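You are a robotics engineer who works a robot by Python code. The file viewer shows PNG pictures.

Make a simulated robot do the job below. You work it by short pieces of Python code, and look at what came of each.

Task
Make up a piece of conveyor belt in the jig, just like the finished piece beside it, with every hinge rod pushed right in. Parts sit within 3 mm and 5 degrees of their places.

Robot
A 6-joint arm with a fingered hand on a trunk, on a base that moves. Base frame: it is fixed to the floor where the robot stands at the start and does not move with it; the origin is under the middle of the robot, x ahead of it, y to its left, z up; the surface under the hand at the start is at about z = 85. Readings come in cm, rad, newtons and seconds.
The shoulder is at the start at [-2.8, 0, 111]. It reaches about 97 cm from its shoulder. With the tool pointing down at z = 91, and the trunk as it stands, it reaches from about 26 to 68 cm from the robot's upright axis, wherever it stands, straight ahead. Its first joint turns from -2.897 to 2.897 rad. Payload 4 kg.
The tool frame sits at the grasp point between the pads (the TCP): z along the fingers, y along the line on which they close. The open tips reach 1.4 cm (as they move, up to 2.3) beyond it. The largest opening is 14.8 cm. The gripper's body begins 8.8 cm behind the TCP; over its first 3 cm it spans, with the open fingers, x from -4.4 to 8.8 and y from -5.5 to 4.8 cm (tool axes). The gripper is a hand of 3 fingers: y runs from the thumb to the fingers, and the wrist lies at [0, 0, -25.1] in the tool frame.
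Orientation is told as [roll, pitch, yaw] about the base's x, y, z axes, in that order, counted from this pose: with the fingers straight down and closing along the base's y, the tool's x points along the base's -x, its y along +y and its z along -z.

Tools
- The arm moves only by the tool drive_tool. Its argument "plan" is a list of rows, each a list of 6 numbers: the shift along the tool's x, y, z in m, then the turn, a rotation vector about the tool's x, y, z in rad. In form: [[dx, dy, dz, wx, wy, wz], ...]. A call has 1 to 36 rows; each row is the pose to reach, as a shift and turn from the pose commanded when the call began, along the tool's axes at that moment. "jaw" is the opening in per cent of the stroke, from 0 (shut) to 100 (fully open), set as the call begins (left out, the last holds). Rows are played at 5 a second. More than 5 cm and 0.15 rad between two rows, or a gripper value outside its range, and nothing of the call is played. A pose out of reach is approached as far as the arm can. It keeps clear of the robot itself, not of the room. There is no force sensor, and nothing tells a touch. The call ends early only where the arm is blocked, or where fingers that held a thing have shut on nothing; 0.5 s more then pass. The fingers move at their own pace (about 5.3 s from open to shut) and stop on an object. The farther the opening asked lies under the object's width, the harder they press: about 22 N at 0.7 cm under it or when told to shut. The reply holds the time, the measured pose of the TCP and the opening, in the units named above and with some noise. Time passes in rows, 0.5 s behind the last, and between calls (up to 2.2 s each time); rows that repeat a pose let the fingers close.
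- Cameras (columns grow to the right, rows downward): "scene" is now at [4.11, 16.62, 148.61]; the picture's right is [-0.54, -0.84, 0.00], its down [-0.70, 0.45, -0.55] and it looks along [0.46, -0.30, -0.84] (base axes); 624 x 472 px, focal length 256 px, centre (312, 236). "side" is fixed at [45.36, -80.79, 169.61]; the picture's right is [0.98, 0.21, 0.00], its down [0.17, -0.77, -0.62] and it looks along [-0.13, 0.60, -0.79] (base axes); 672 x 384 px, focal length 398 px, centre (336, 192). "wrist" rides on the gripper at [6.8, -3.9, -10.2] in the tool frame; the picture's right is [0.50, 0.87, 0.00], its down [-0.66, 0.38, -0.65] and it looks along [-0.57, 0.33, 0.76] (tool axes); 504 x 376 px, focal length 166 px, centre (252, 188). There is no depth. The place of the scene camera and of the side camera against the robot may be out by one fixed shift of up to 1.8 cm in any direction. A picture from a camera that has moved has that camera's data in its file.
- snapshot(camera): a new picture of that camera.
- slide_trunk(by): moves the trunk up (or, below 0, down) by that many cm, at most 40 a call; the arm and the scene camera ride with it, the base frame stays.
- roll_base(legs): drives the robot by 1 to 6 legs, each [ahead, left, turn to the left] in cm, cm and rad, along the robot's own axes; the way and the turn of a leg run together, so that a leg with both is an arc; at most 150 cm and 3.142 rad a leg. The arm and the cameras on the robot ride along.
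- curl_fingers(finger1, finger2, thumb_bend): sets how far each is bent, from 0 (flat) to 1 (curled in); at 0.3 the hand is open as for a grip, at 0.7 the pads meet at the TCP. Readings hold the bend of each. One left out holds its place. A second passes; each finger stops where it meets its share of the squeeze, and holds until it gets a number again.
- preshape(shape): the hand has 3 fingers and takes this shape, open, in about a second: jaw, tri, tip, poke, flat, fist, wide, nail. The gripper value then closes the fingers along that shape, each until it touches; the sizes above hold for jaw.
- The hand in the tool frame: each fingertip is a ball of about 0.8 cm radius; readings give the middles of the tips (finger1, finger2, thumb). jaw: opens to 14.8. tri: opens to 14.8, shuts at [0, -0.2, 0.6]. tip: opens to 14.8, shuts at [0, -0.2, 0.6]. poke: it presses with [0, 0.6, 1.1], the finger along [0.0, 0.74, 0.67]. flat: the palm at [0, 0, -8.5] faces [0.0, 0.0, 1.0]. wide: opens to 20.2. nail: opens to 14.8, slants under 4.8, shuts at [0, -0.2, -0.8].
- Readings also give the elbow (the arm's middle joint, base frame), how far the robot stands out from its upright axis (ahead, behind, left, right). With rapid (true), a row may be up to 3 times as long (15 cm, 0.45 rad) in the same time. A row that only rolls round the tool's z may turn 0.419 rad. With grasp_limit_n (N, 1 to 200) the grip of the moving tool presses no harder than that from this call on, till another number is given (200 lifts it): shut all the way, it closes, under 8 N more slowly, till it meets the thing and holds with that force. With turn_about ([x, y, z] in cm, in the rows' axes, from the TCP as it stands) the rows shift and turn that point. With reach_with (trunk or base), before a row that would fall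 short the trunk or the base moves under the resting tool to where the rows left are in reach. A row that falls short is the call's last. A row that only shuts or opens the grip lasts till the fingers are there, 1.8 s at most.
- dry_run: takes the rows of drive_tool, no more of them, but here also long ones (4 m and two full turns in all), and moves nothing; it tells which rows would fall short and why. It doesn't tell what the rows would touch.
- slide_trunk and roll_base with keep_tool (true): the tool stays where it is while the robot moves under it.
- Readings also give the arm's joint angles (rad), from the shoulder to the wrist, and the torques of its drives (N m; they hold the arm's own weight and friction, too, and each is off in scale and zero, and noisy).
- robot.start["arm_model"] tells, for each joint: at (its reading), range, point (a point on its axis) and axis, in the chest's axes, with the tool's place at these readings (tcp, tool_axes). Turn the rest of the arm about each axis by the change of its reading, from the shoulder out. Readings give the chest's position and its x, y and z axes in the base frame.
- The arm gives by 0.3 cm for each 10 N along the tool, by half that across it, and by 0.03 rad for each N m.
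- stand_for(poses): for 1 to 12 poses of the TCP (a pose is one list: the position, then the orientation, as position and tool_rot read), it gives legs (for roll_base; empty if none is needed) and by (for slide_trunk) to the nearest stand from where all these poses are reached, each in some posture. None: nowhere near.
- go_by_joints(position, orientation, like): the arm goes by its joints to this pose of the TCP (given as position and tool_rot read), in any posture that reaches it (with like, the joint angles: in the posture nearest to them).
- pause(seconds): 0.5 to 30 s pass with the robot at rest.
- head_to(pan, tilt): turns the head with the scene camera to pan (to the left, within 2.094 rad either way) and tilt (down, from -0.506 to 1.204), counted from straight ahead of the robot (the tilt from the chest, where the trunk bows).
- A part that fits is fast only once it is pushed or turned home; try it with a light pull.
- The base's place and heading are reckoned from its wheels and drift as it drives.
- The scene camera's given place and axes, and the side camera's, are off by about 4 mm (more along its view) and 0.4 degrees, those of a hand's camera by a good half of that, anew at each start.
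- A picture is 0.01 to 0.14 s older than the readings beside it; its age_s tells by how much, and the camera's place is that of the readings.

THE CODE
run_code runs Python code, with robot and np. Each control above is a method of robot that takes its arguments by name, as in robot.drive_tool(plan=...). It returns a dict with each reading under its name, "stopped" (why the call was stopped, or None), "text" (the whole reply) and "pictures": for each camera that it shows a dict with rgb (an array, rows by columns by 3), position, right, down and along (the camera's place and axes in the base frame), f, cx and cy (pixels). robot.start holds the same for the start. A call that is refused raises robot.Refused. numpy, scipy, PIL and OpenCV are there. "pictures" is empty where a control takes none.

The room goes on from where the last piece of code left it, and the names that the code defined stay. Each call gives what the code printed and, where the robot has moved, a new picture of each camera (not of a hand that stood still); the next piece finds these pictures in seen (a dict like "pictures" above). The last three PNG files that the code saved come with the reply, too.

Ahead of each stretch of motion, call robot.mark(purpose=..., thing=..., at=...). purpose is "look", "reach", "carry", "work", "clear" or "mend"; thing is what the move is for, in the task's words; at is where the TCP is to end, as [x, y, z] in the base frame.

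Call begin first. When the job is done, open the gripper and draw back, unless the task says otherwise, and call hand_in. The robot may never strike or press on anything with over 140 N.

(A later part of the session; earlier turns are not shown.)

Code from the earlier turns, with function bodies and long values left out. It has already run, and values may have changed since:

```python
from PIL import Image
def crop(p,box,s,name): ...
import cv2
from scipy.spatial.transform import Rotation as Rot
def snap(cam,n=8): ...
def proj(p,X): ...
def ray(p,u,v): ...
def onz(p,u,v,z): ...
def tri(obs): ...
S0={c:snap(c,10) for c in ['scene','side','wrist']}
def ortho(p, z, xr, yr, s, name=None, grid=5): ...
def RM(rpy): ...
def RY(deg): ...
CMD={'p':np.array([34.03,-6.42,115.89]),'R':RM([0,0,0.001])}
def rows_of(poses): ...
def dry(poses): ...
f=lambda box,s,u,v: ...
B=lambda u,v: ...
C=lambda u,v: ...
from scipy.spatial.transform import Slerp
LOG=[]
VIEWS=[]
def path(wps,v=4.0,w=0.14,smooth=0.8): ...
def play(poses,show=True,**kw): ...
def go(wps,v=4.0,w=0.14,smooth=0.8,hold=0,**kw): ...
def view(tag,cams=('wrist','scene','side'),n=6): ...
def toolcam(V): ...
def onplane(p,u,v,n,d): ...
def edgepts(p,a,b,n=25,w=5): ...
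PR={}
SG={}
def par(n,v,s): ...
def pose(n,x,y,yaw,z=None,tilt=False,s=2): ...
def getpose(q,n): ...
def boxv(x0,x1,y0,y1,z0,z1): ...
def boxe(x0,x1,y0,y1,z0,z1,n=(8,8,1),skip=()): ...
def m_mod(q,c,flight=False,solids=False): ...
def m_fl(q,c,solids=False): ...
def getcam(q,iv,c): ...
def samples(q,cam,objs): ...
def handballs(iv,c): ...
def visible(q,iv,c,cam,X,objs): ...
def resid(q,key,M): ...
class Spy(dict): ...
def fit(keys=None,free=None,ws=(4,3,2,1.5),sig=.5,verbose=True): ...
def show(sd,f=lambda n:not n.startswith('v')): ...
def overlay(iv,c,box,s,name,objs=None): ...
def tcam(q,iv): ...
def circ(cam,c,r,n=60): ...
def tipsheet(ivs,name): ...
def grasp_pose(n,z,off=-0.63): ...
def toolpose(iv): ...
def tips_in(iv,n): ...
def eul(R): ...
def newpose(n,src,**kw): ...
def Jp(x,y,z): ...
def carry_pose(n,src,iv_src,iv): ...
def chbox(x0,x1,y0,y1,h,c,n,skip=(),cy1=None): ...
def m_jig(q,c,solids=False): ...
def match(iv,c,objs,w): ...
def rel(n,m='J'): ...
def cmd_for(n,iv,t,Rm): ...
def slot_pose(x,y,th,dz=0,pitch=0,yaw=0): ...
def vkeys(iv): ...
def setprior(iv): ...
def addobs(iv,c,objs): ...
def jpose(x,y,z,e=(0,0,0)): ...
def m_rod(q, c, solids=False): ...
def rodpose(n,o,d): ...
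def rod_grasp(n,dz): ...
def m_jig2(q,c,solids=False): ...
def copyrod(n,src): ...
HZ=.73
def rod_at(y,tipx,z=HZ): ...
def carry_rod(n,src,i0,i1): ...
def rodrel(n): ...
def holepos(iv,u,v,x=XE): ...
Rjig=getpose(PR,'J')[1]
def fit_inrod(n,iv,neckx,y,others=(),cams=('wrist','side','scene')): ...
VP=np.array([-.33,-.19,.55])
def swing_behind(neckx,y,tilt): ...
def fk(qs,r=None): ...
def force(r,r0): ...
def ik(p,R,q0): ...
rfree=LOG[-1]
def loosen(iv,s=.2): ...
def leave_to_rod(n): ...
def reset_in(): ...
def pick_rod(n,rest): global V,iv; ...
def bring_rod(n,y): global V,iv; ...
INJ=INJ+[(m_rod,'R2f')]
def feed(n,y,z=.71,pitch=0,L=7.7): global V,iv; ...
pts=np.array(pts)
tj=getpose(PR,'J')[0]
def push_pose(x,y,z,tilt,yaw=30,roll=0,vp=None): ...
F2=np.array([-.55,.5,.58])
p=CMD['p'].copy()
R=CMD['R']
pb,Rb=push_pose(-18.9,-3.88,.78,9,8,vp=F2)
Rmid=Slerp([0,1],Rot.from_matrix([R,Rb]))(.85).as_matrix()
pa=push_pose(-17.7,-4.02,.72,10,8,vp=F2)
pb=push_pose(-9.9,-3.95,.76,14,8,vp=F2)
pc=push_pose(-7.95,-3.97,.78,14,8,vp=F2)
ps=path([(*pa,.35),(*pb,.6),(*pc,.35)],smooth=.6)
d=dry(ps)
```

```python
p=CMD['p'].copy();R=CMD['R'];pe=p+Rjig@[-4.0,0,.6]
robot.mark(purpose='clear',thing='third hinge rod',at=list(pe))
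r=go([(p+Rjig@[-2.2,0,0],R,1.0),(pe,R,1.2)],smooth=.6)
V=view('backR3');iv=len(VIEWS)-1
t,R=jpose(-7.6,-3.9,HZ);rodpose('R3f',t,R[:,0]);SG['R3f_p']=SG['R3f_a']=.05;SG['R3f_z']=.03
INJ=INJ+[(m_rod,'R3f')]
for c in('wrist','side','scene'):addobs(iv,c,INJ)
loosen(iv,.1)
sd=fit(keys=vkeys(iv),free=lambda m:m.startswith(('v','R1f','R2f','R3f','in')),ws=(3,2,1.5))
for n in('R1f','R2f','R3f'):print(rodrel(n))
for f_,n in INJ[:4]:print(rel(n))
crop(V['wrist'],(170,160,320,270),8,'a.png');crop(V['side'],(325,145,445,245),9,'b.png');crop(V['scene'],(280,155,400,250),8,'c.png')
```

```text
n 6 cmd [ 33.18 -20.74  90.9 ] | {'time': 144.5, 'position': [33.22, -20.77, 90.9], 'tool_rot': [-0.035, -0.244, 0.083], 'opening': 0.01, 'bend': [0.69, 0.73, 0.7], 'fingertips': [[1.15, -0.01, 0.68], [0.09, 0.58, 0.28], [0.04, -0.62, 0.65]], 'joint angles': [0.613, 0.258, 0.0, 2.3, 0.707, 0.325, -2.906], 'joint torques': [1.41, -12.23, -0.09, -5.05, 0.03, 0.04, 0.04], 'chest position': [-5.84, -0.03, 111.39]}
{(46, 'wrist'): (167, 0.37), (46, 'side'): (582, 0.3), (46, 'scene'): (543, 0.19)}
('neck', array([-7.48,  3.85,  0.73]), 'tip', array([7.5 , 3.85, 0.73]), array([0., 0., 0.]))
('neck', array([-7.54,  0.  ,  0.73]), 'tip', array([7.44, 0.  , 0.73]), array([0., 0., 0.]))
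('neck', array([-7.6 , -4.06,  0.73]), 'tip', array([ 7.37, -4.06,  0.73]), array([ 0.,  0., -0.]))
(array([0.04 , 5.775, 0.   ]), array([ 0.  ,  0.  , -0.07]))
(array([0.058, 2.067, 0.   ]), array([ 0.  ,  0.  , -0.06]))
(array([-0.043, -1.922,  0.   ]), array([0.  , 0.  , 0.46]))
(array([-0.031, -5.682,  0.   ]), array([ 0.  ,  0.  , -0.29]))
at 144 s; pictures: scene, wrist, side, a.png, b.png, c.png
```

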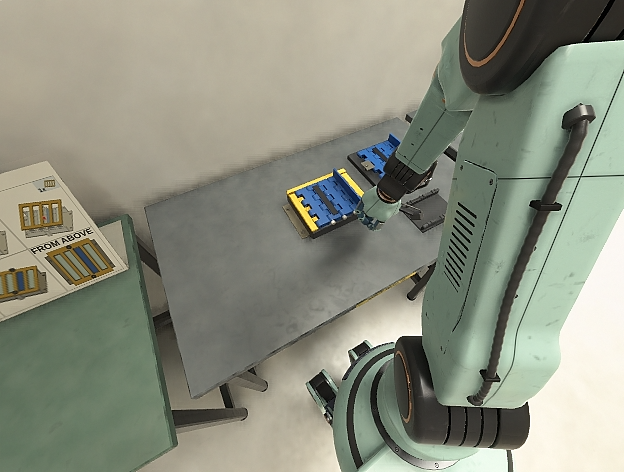

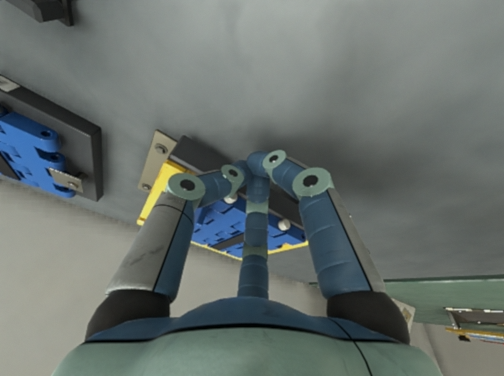

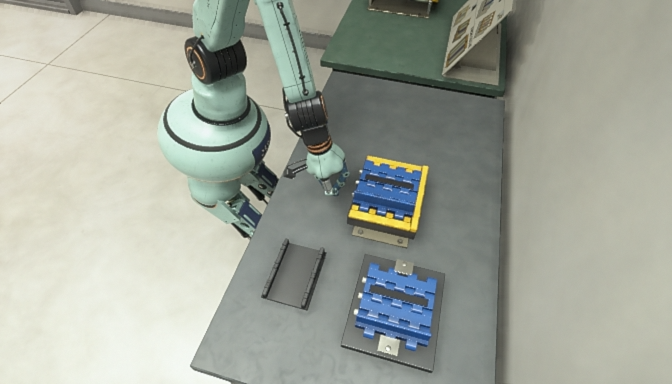

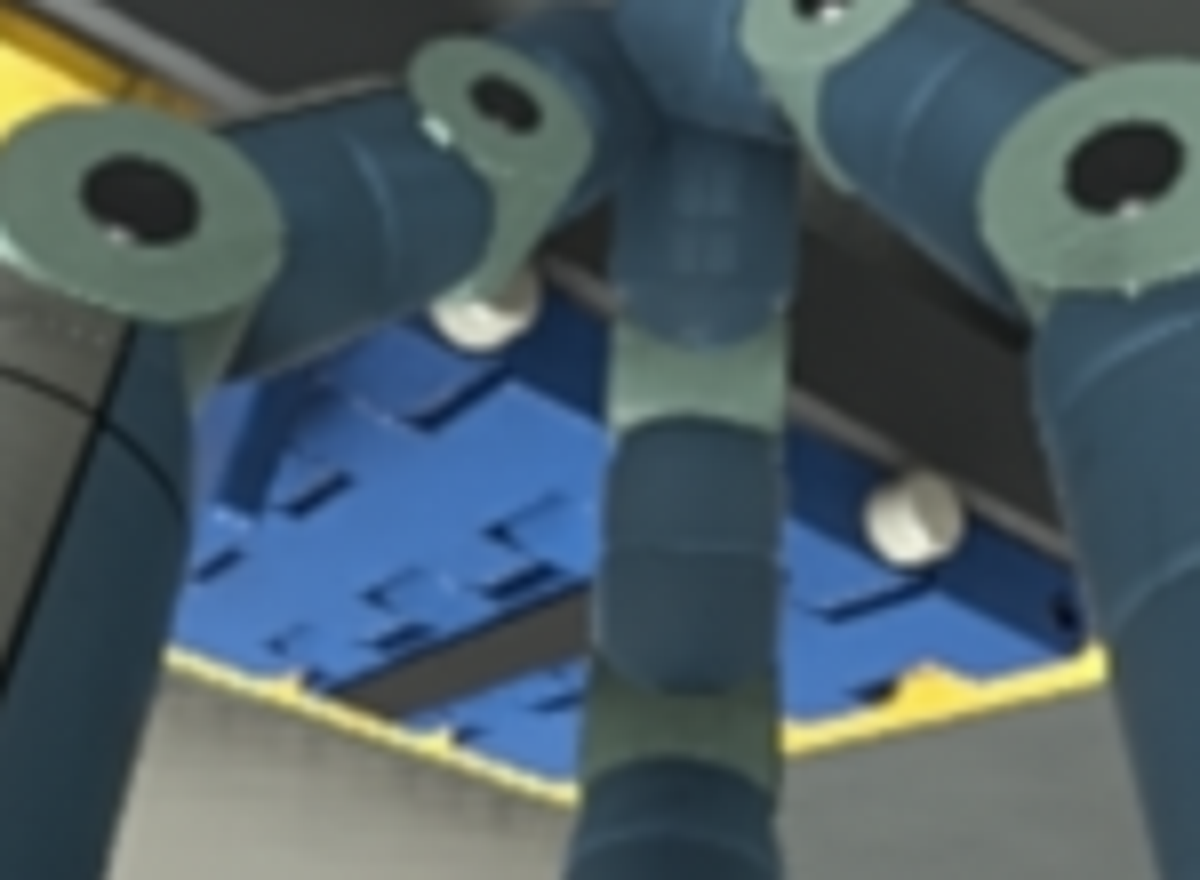

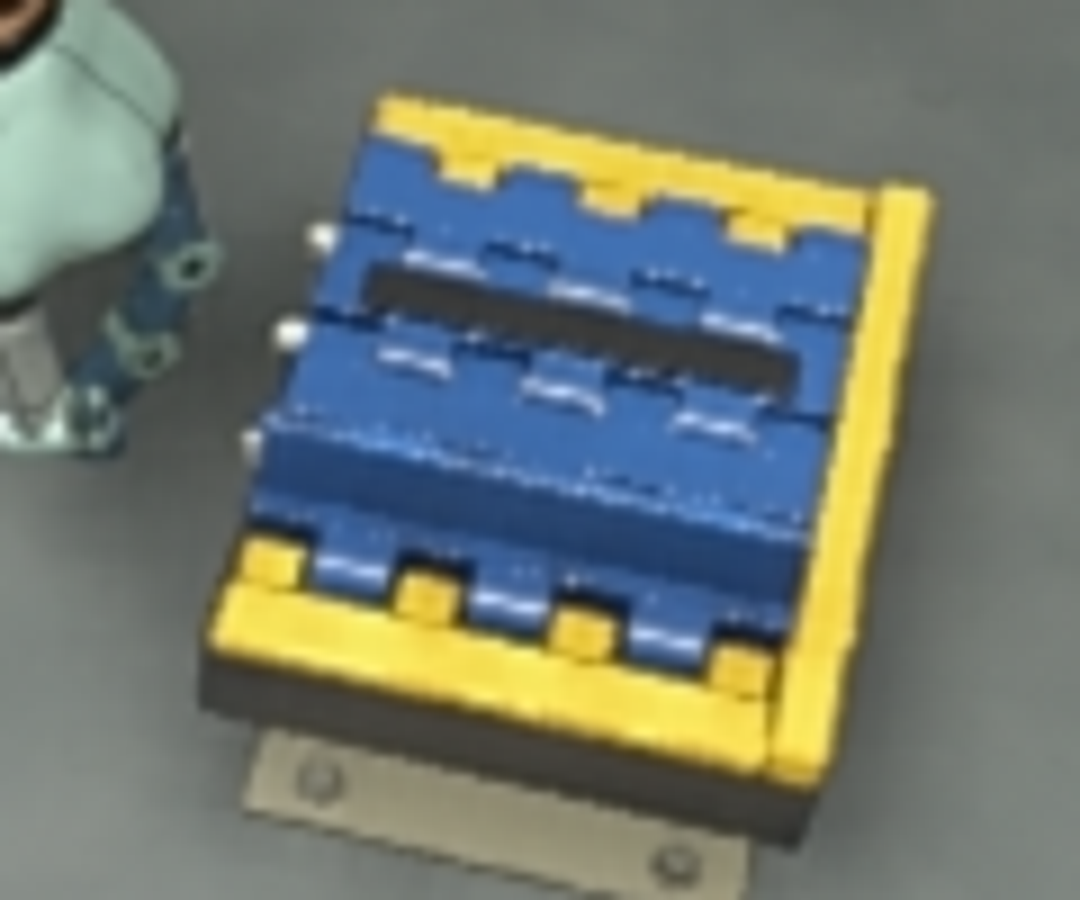

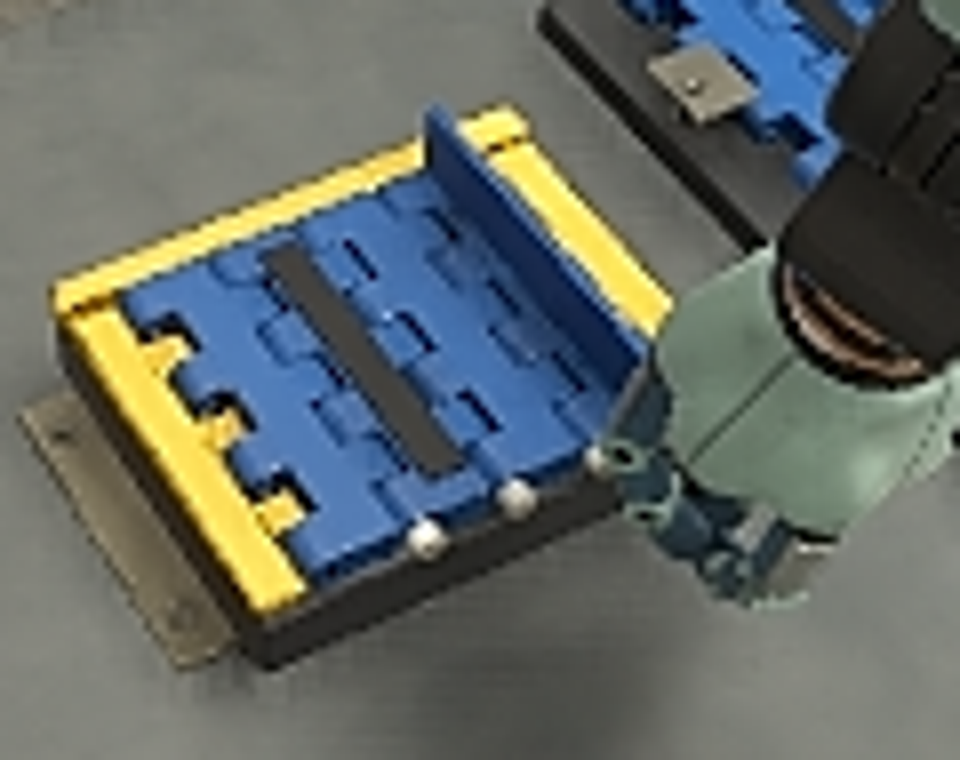

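```python
p=CMD['p'].copy();R=CMD['R'];Rj=RY(PR['J_a']);pe=Jp(-1.8,2.5,10)
robot.mark(purpose='clear',thing='finished belt piece',at=list(pe))
r=go([(p+[0,0,6.5],Slerp([0,1],Rot.from_matrix([R,Rj]))(.5).as_matrix(),1.6),(pe,Rj,1.3)],smooth=.9,jaw=100)
V=view('check');iv=len(VIEWS)-1
for c in('wrist','side','scene'):addobs(iv,c,INJ)
loosen(iv,.1)
for n in('in1d','in2d','in3d','in4d'):SG[n+'_x']=SG[n+'_y']=.3;SG[n+'_a']=1
sd=fit(keys=vkeys(iv),free=lambda m:m.startswith(('v','R1f','R2f','R3f','in')),ws=(3,2,1.5,1.5))
for n in('R1f','R2f','R3f'):print(rodrel(n))
for f_,n in INJ[:4]:print(rel(n))
crop(V['wrist'],(160,0,380,220),6,'a.png');ortho(getcam(PR,iv,'wrist'),PR['J_z']+1.1,(35,57),(-29,-5),50,'b.png',grid=0)
```

```text
n 17 cmd [ 44.35 -14.38  99.07] | {'time': 148.3, 'position': [44.34, -14.33, 98.94], 'tool_rot': [-0.002, 0.0, -0.061], 'opening': 14.79, 'bend': [0.29, 0.3, 0.3], 'fingertips': [[7.09, 4.12, 0.65], [-7.12, 4.13, 0.62], [-0.02, -8.26, 0.64]], 'joint angles': [0.309, 0.319, 0.0, 1.792, 0.056, 0.89, -1.854], 'joint torques': [1.23, -15.63, -0.18, -6.64, 0.12, -0.02, -0.03], 'chest position': [-5.85, -0.02, 111.39]}
{(47, 'wrist'): (618, 0.28), (47, 'side'): (544, 0.3), (47, 'scene'): (525, 0.2)}
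('neck', array([-7.54,  3.87,  0.73]), 'tip', array([7.44, 3.87, 0.73]), array([-0.,  0.,  0.]))
('neck', array([-7.51,  0.03,  0.73]), 'tip', array([7.47, 0.03, 0.73]), array([ 0.,  0., -0.]))
('neck', array([-7.48, -3.94,  0.73]), 'tip', array([ 7.5 , -3.94,  0.73]), array([ 0.,  0., -0.]))
(array([0.035, 5.775, 0.   ]), array([ 0.  ,  0.  , -0.13]))
(array([0.016, 2.003, 0.   ]), array([ 0.  ,  0.  , -0.18]))
(array([-0.03 , -1.864,  0.   ]), array([0.  , 0.  , 0.23]))
(array([ 0.03, -5.67,  0.  ]), array([0.  , 0.  , 0.13]))
at 148 s; pictures: scene, wrist, side, a.png, b.png
```

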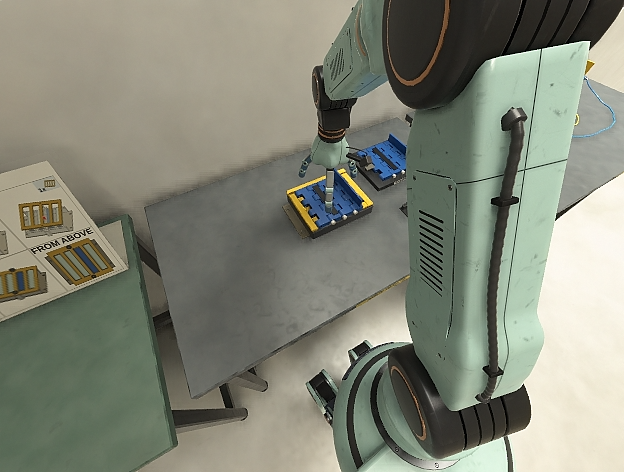

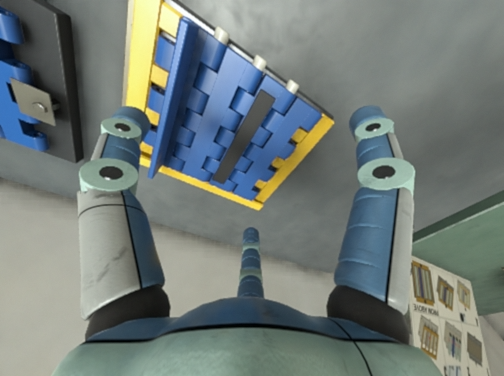

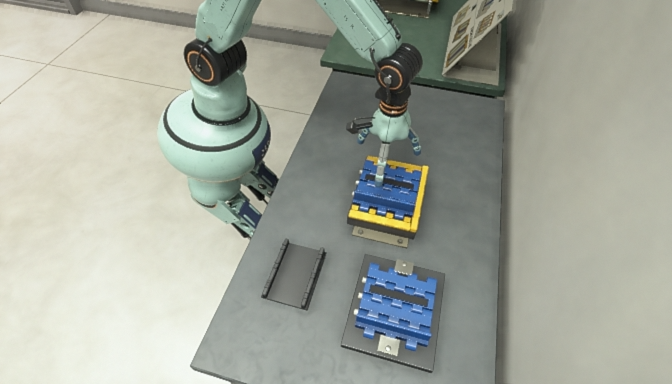

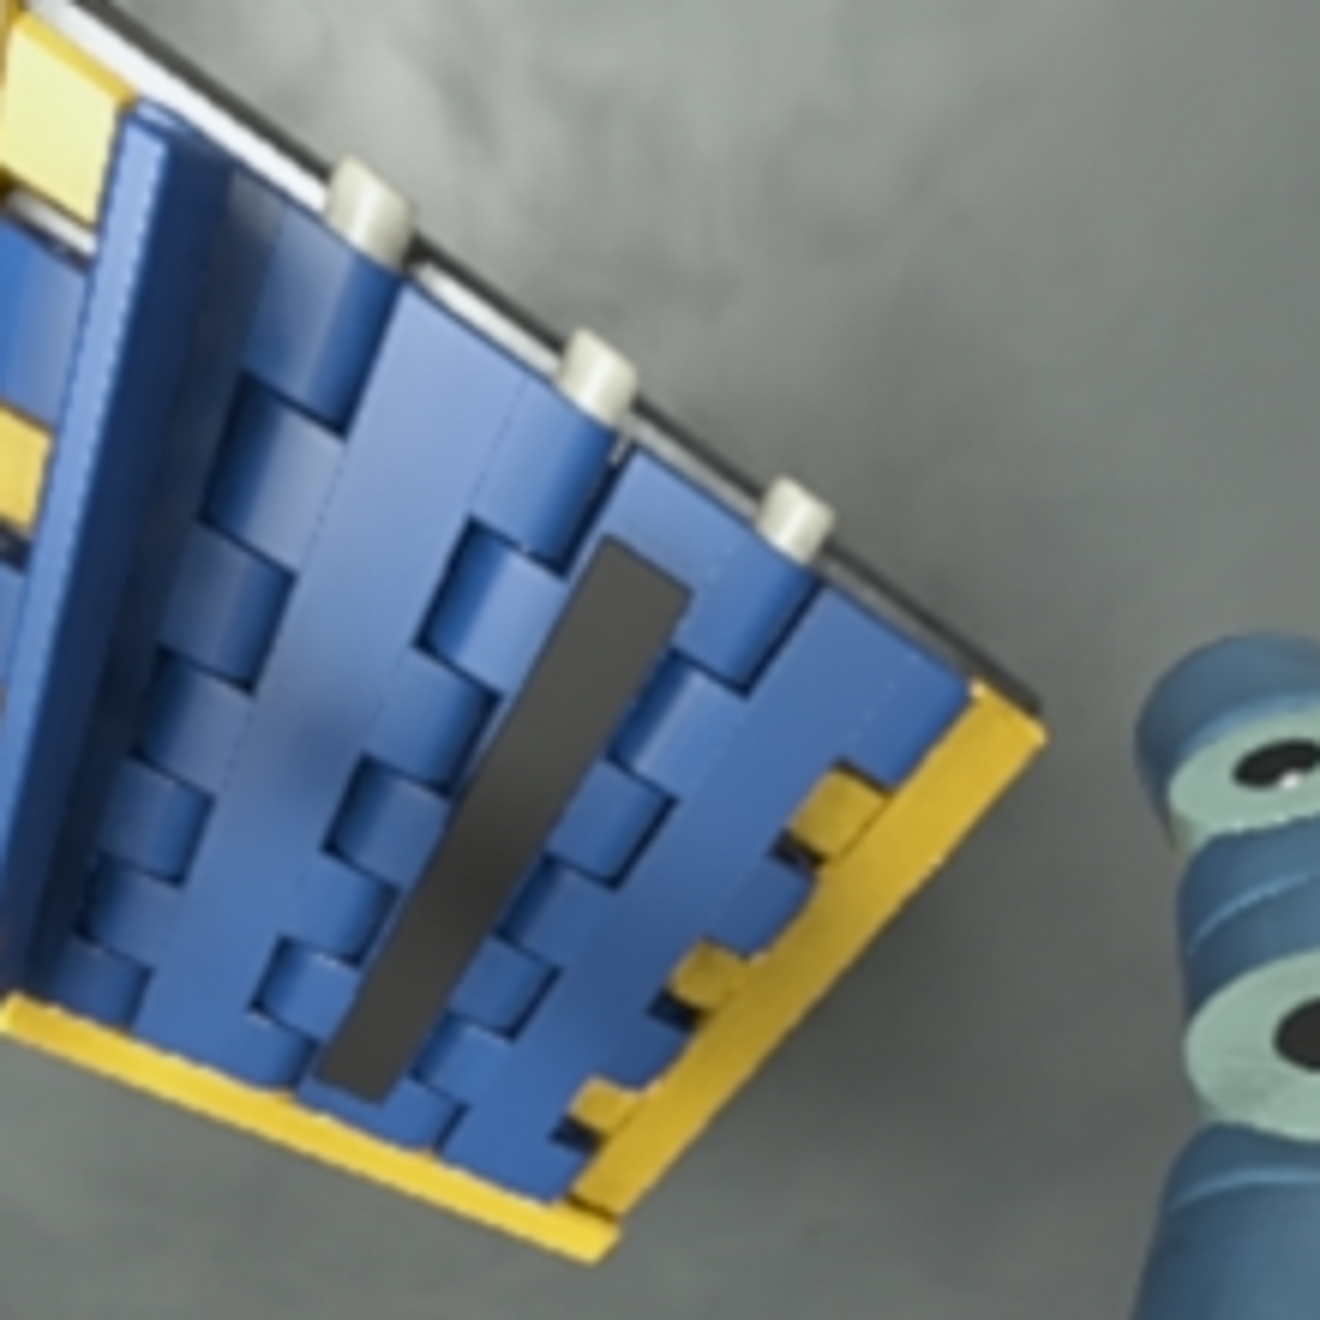

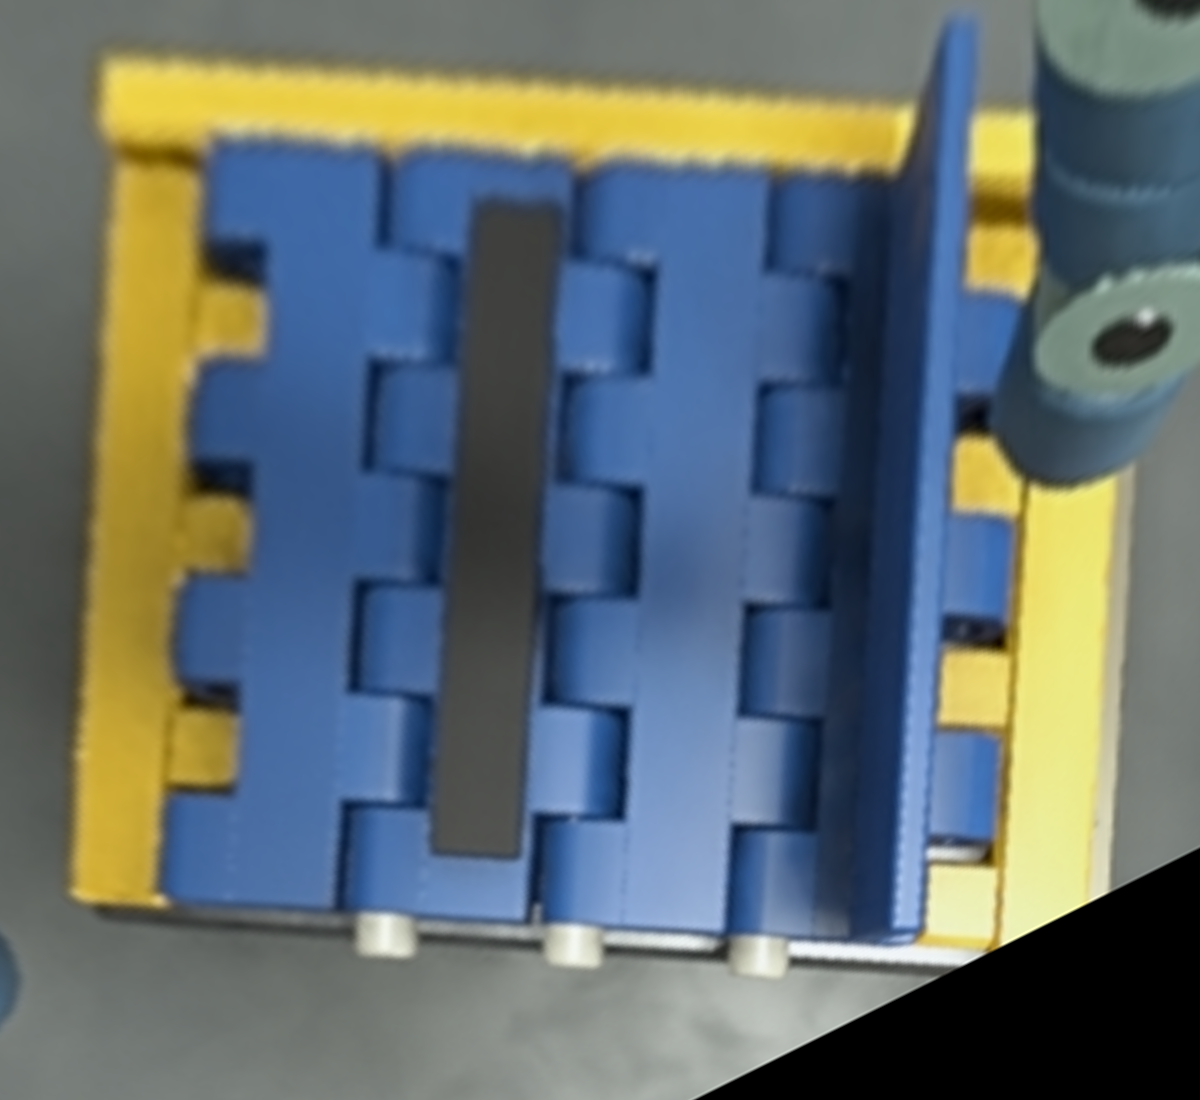

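```python
pe=np.array([37,-9,113.])
robot.mark(purpose='clear',thing='finished belt piece',at=list(pe))
r=go([(CMD['p']+[-.8,.6,4.5],CMD['R']),(pe,CMD['R'])],v=3)
V=view('end');crop(V['side'],(230,130,480,384),4,'a.png');crop(V['scene'],(270,115,480,260),6,'b.png')
d2=np.abs(V['side']['rgb'].astype(int)-S0['side']['rgb']).clip(0,80)*3;Image.fromarray(d2.astype(np.uint8)).save('c.png')
```

```text
n 9 cmd [ 37.  -9. 113.] | {'time': 150.5, 'position': [37.02, -8.93, 113.06], 'tool_rot': [-0.002, -0.002, -0.061], 'opening': 14.79, 'bend': [0.29, 0.3, 0.3], 'fingertips': [[7.09, 4.12, 0.65], [-7.12, 4.13, 0.62], [-0.02, -8.26, 0.64]], 'joint angles': [0.246, -0.045, 0.0, 1.873, 0.037, 1.171, -1.77], 'joint torques': [0.99, -9.89, -0.13, -8.04, 0.1, 0.14, -0.03], 'chest position': [-5.84, -0.03, 111.39]}
at 151 s; pictures: scene, wrist, side, a.png, b.png, c.png
```

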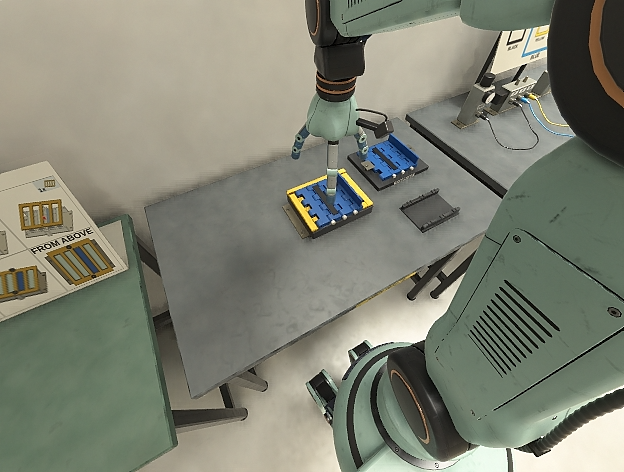

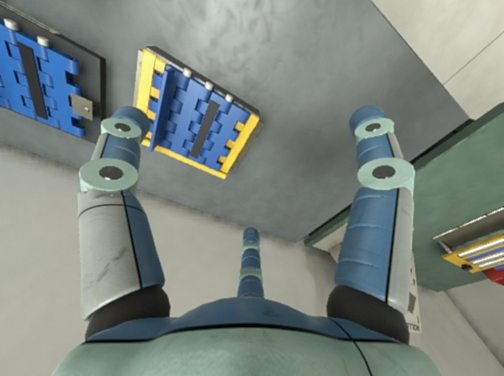

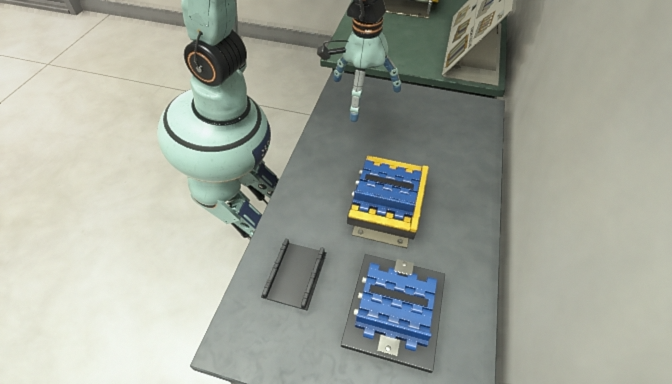

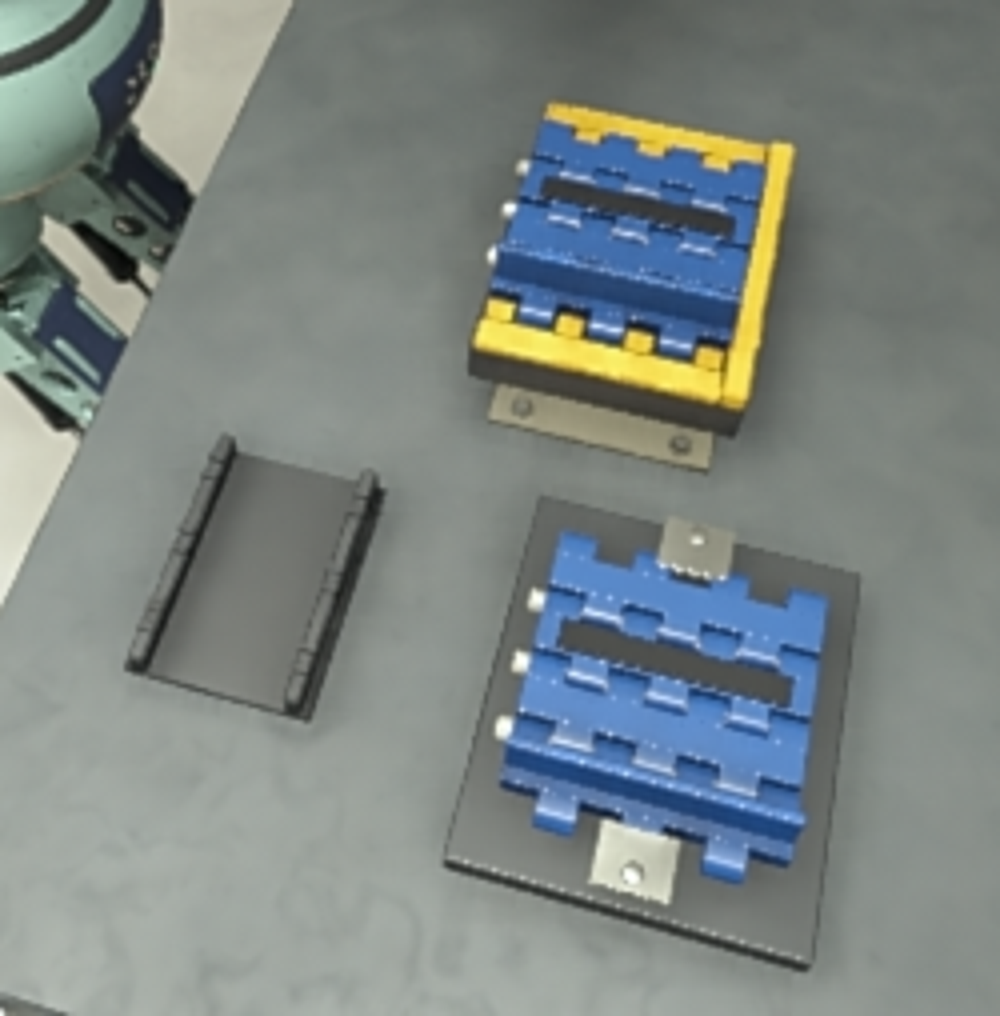

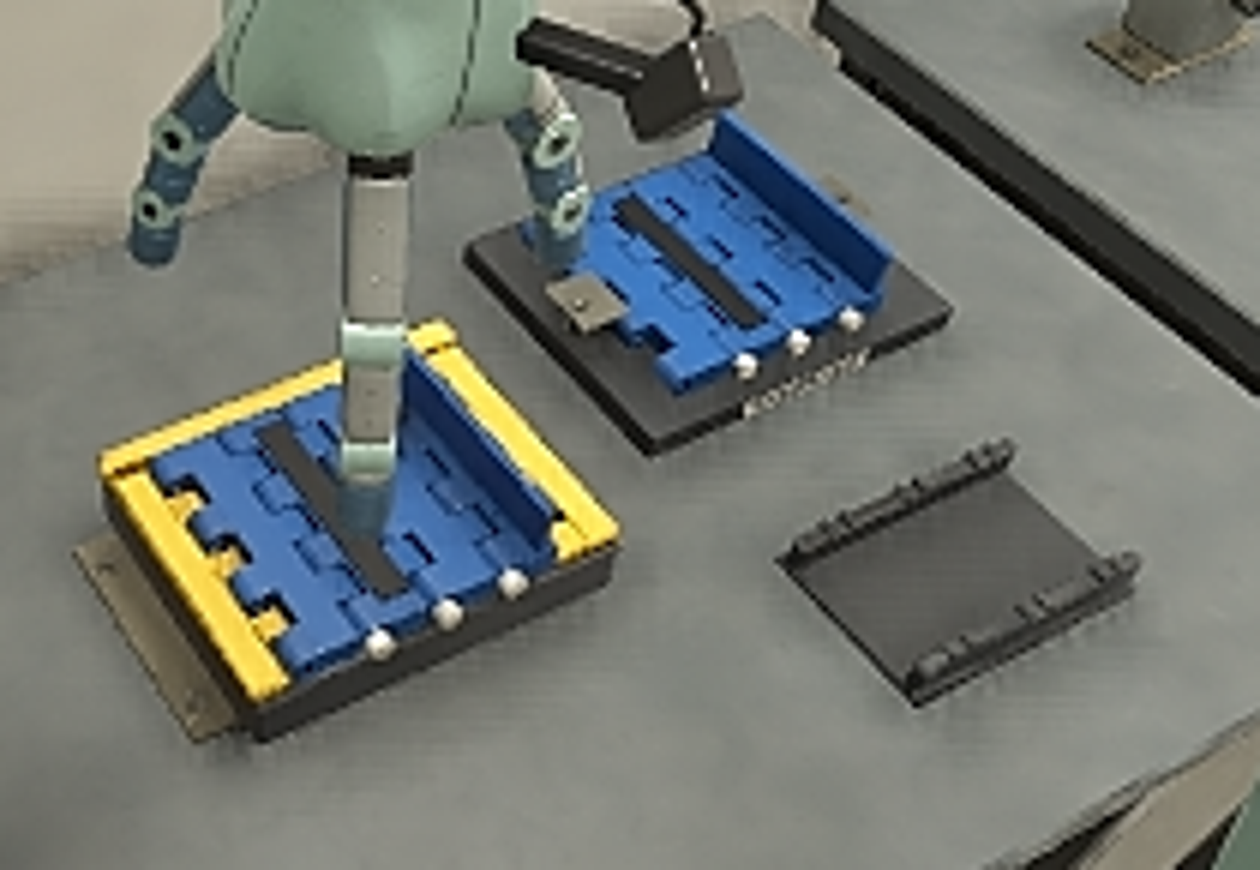

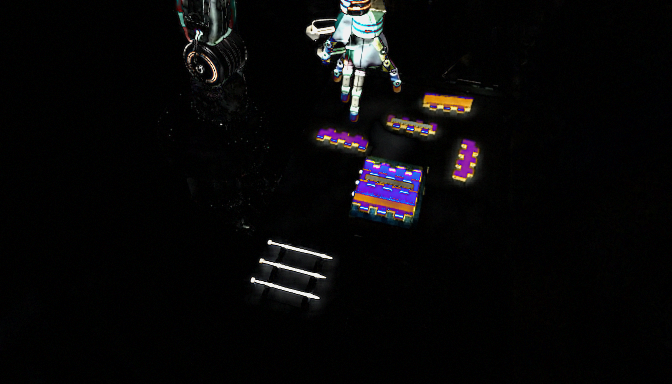

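```python
a=S0['side']['rgb'][0:110,420:530];b_=V['side']['rgb'][0:110,420:530]
crop(np.hstack([a,b_]),(0,0,220,110),6,'a.png')
g=lambda x:x.astype(np.float32).mean(2)
for i,W in enumerate(VIEWS):
    if i in(1,15,19,20,21,22,25,30,31,34,47,48):print(i,W['tag'],np.round(cv2.phaseCorrelate(g(S0['side']['rgb'][0:88,440:520]),g(W['side']['rgb'][0:88,440:520]))[0],2),np.abs(g(S0['side']['rgb'][70:90,445:500])-g(W['side']['rgb'][70:90,445:500])).mean().round(2))
crop(np.hstack([S0['scene']['rgb'][150:330,0:160],V['scene']['rgb'][150:330,0:160]]),(0,0,320,180),4,'b.png')
```

```text
1 aboveM1 [-0.01  0.04] 1.58
15 nearM3 [ 0.08 -0.51] 31.11
19 relM3 [ 0. -0.] 1.48
20 nearM4 [-0.03  0.07] 16.58
21 gripM4 [-0.14  0.2 ] 16.96
22 overJ4 [-0.01 -0.  ] 1.86
25 nearR1 [-0.    0.03] 3.51
30 behindR1 [-0.04  0.05] 2.63
31 pushR1a [-0.01  0.03] 2.16
34 nearR2 [-0.02  0.04] 3.91
47 check [-0.04  0.03] 1.8
48 end [-0.02  0.01] 1.76
at 151 s; pictures: a.png, b.png
```

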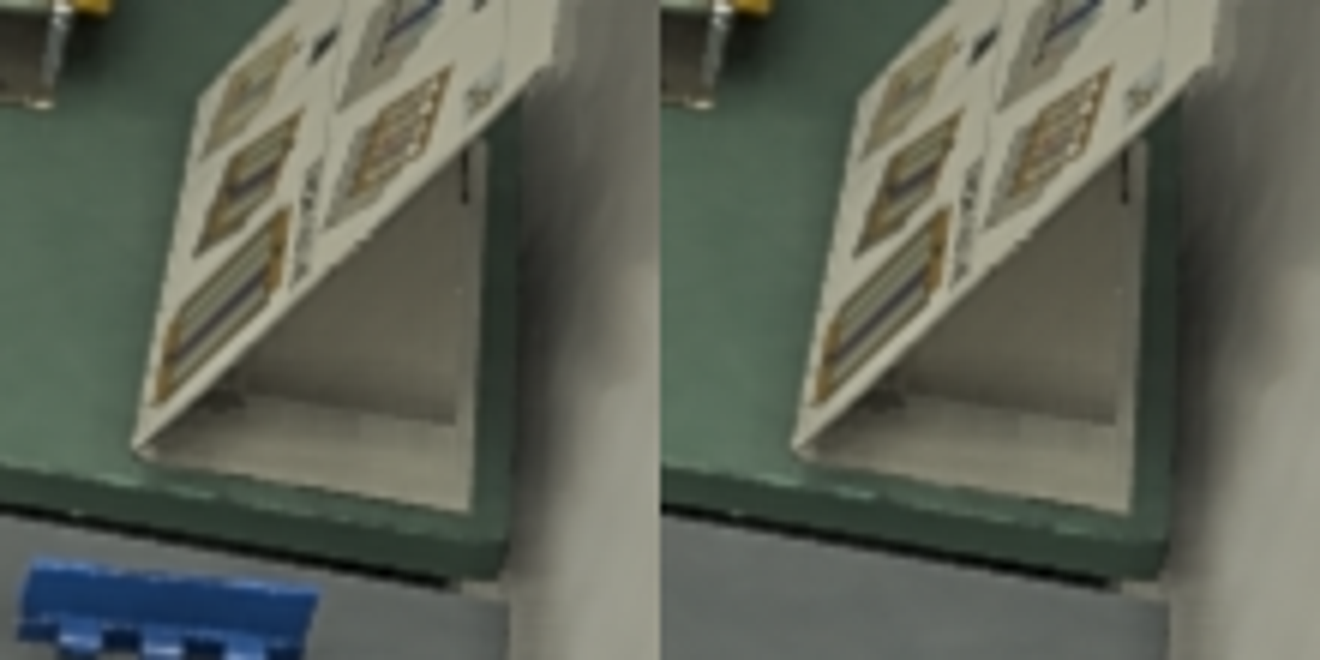

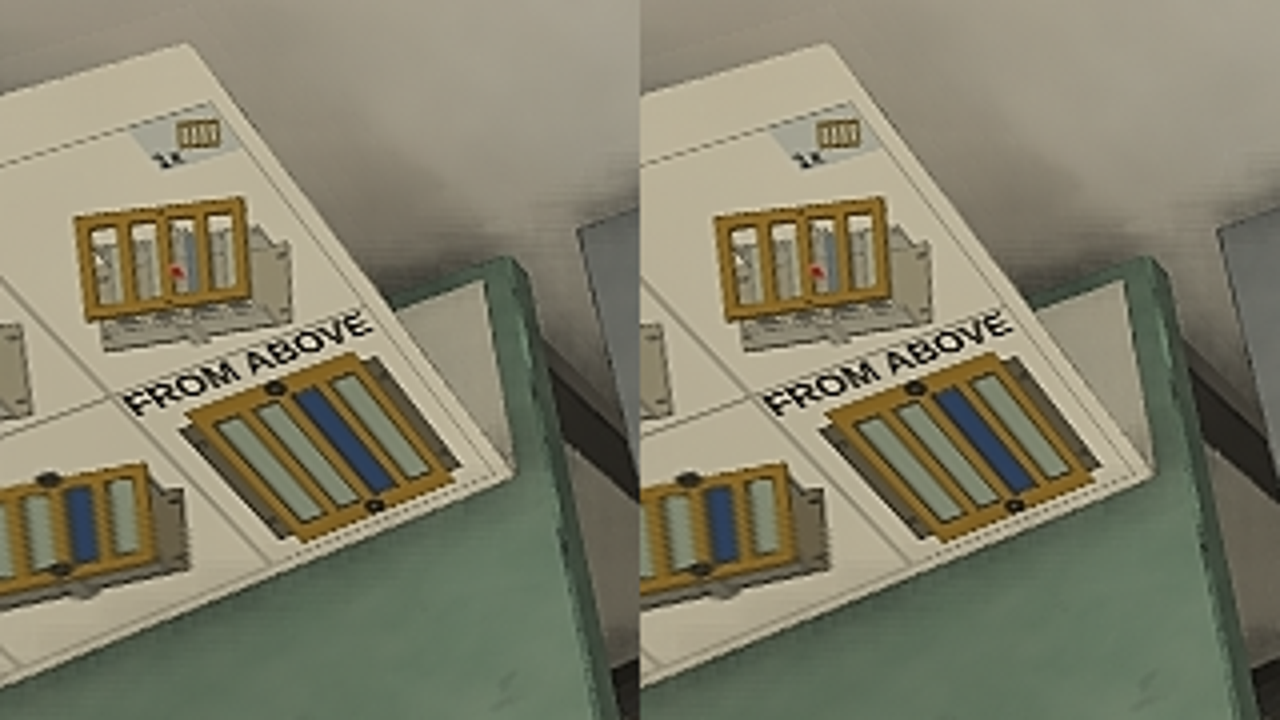

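Request:
hand_in()

```text
Handed in.
```

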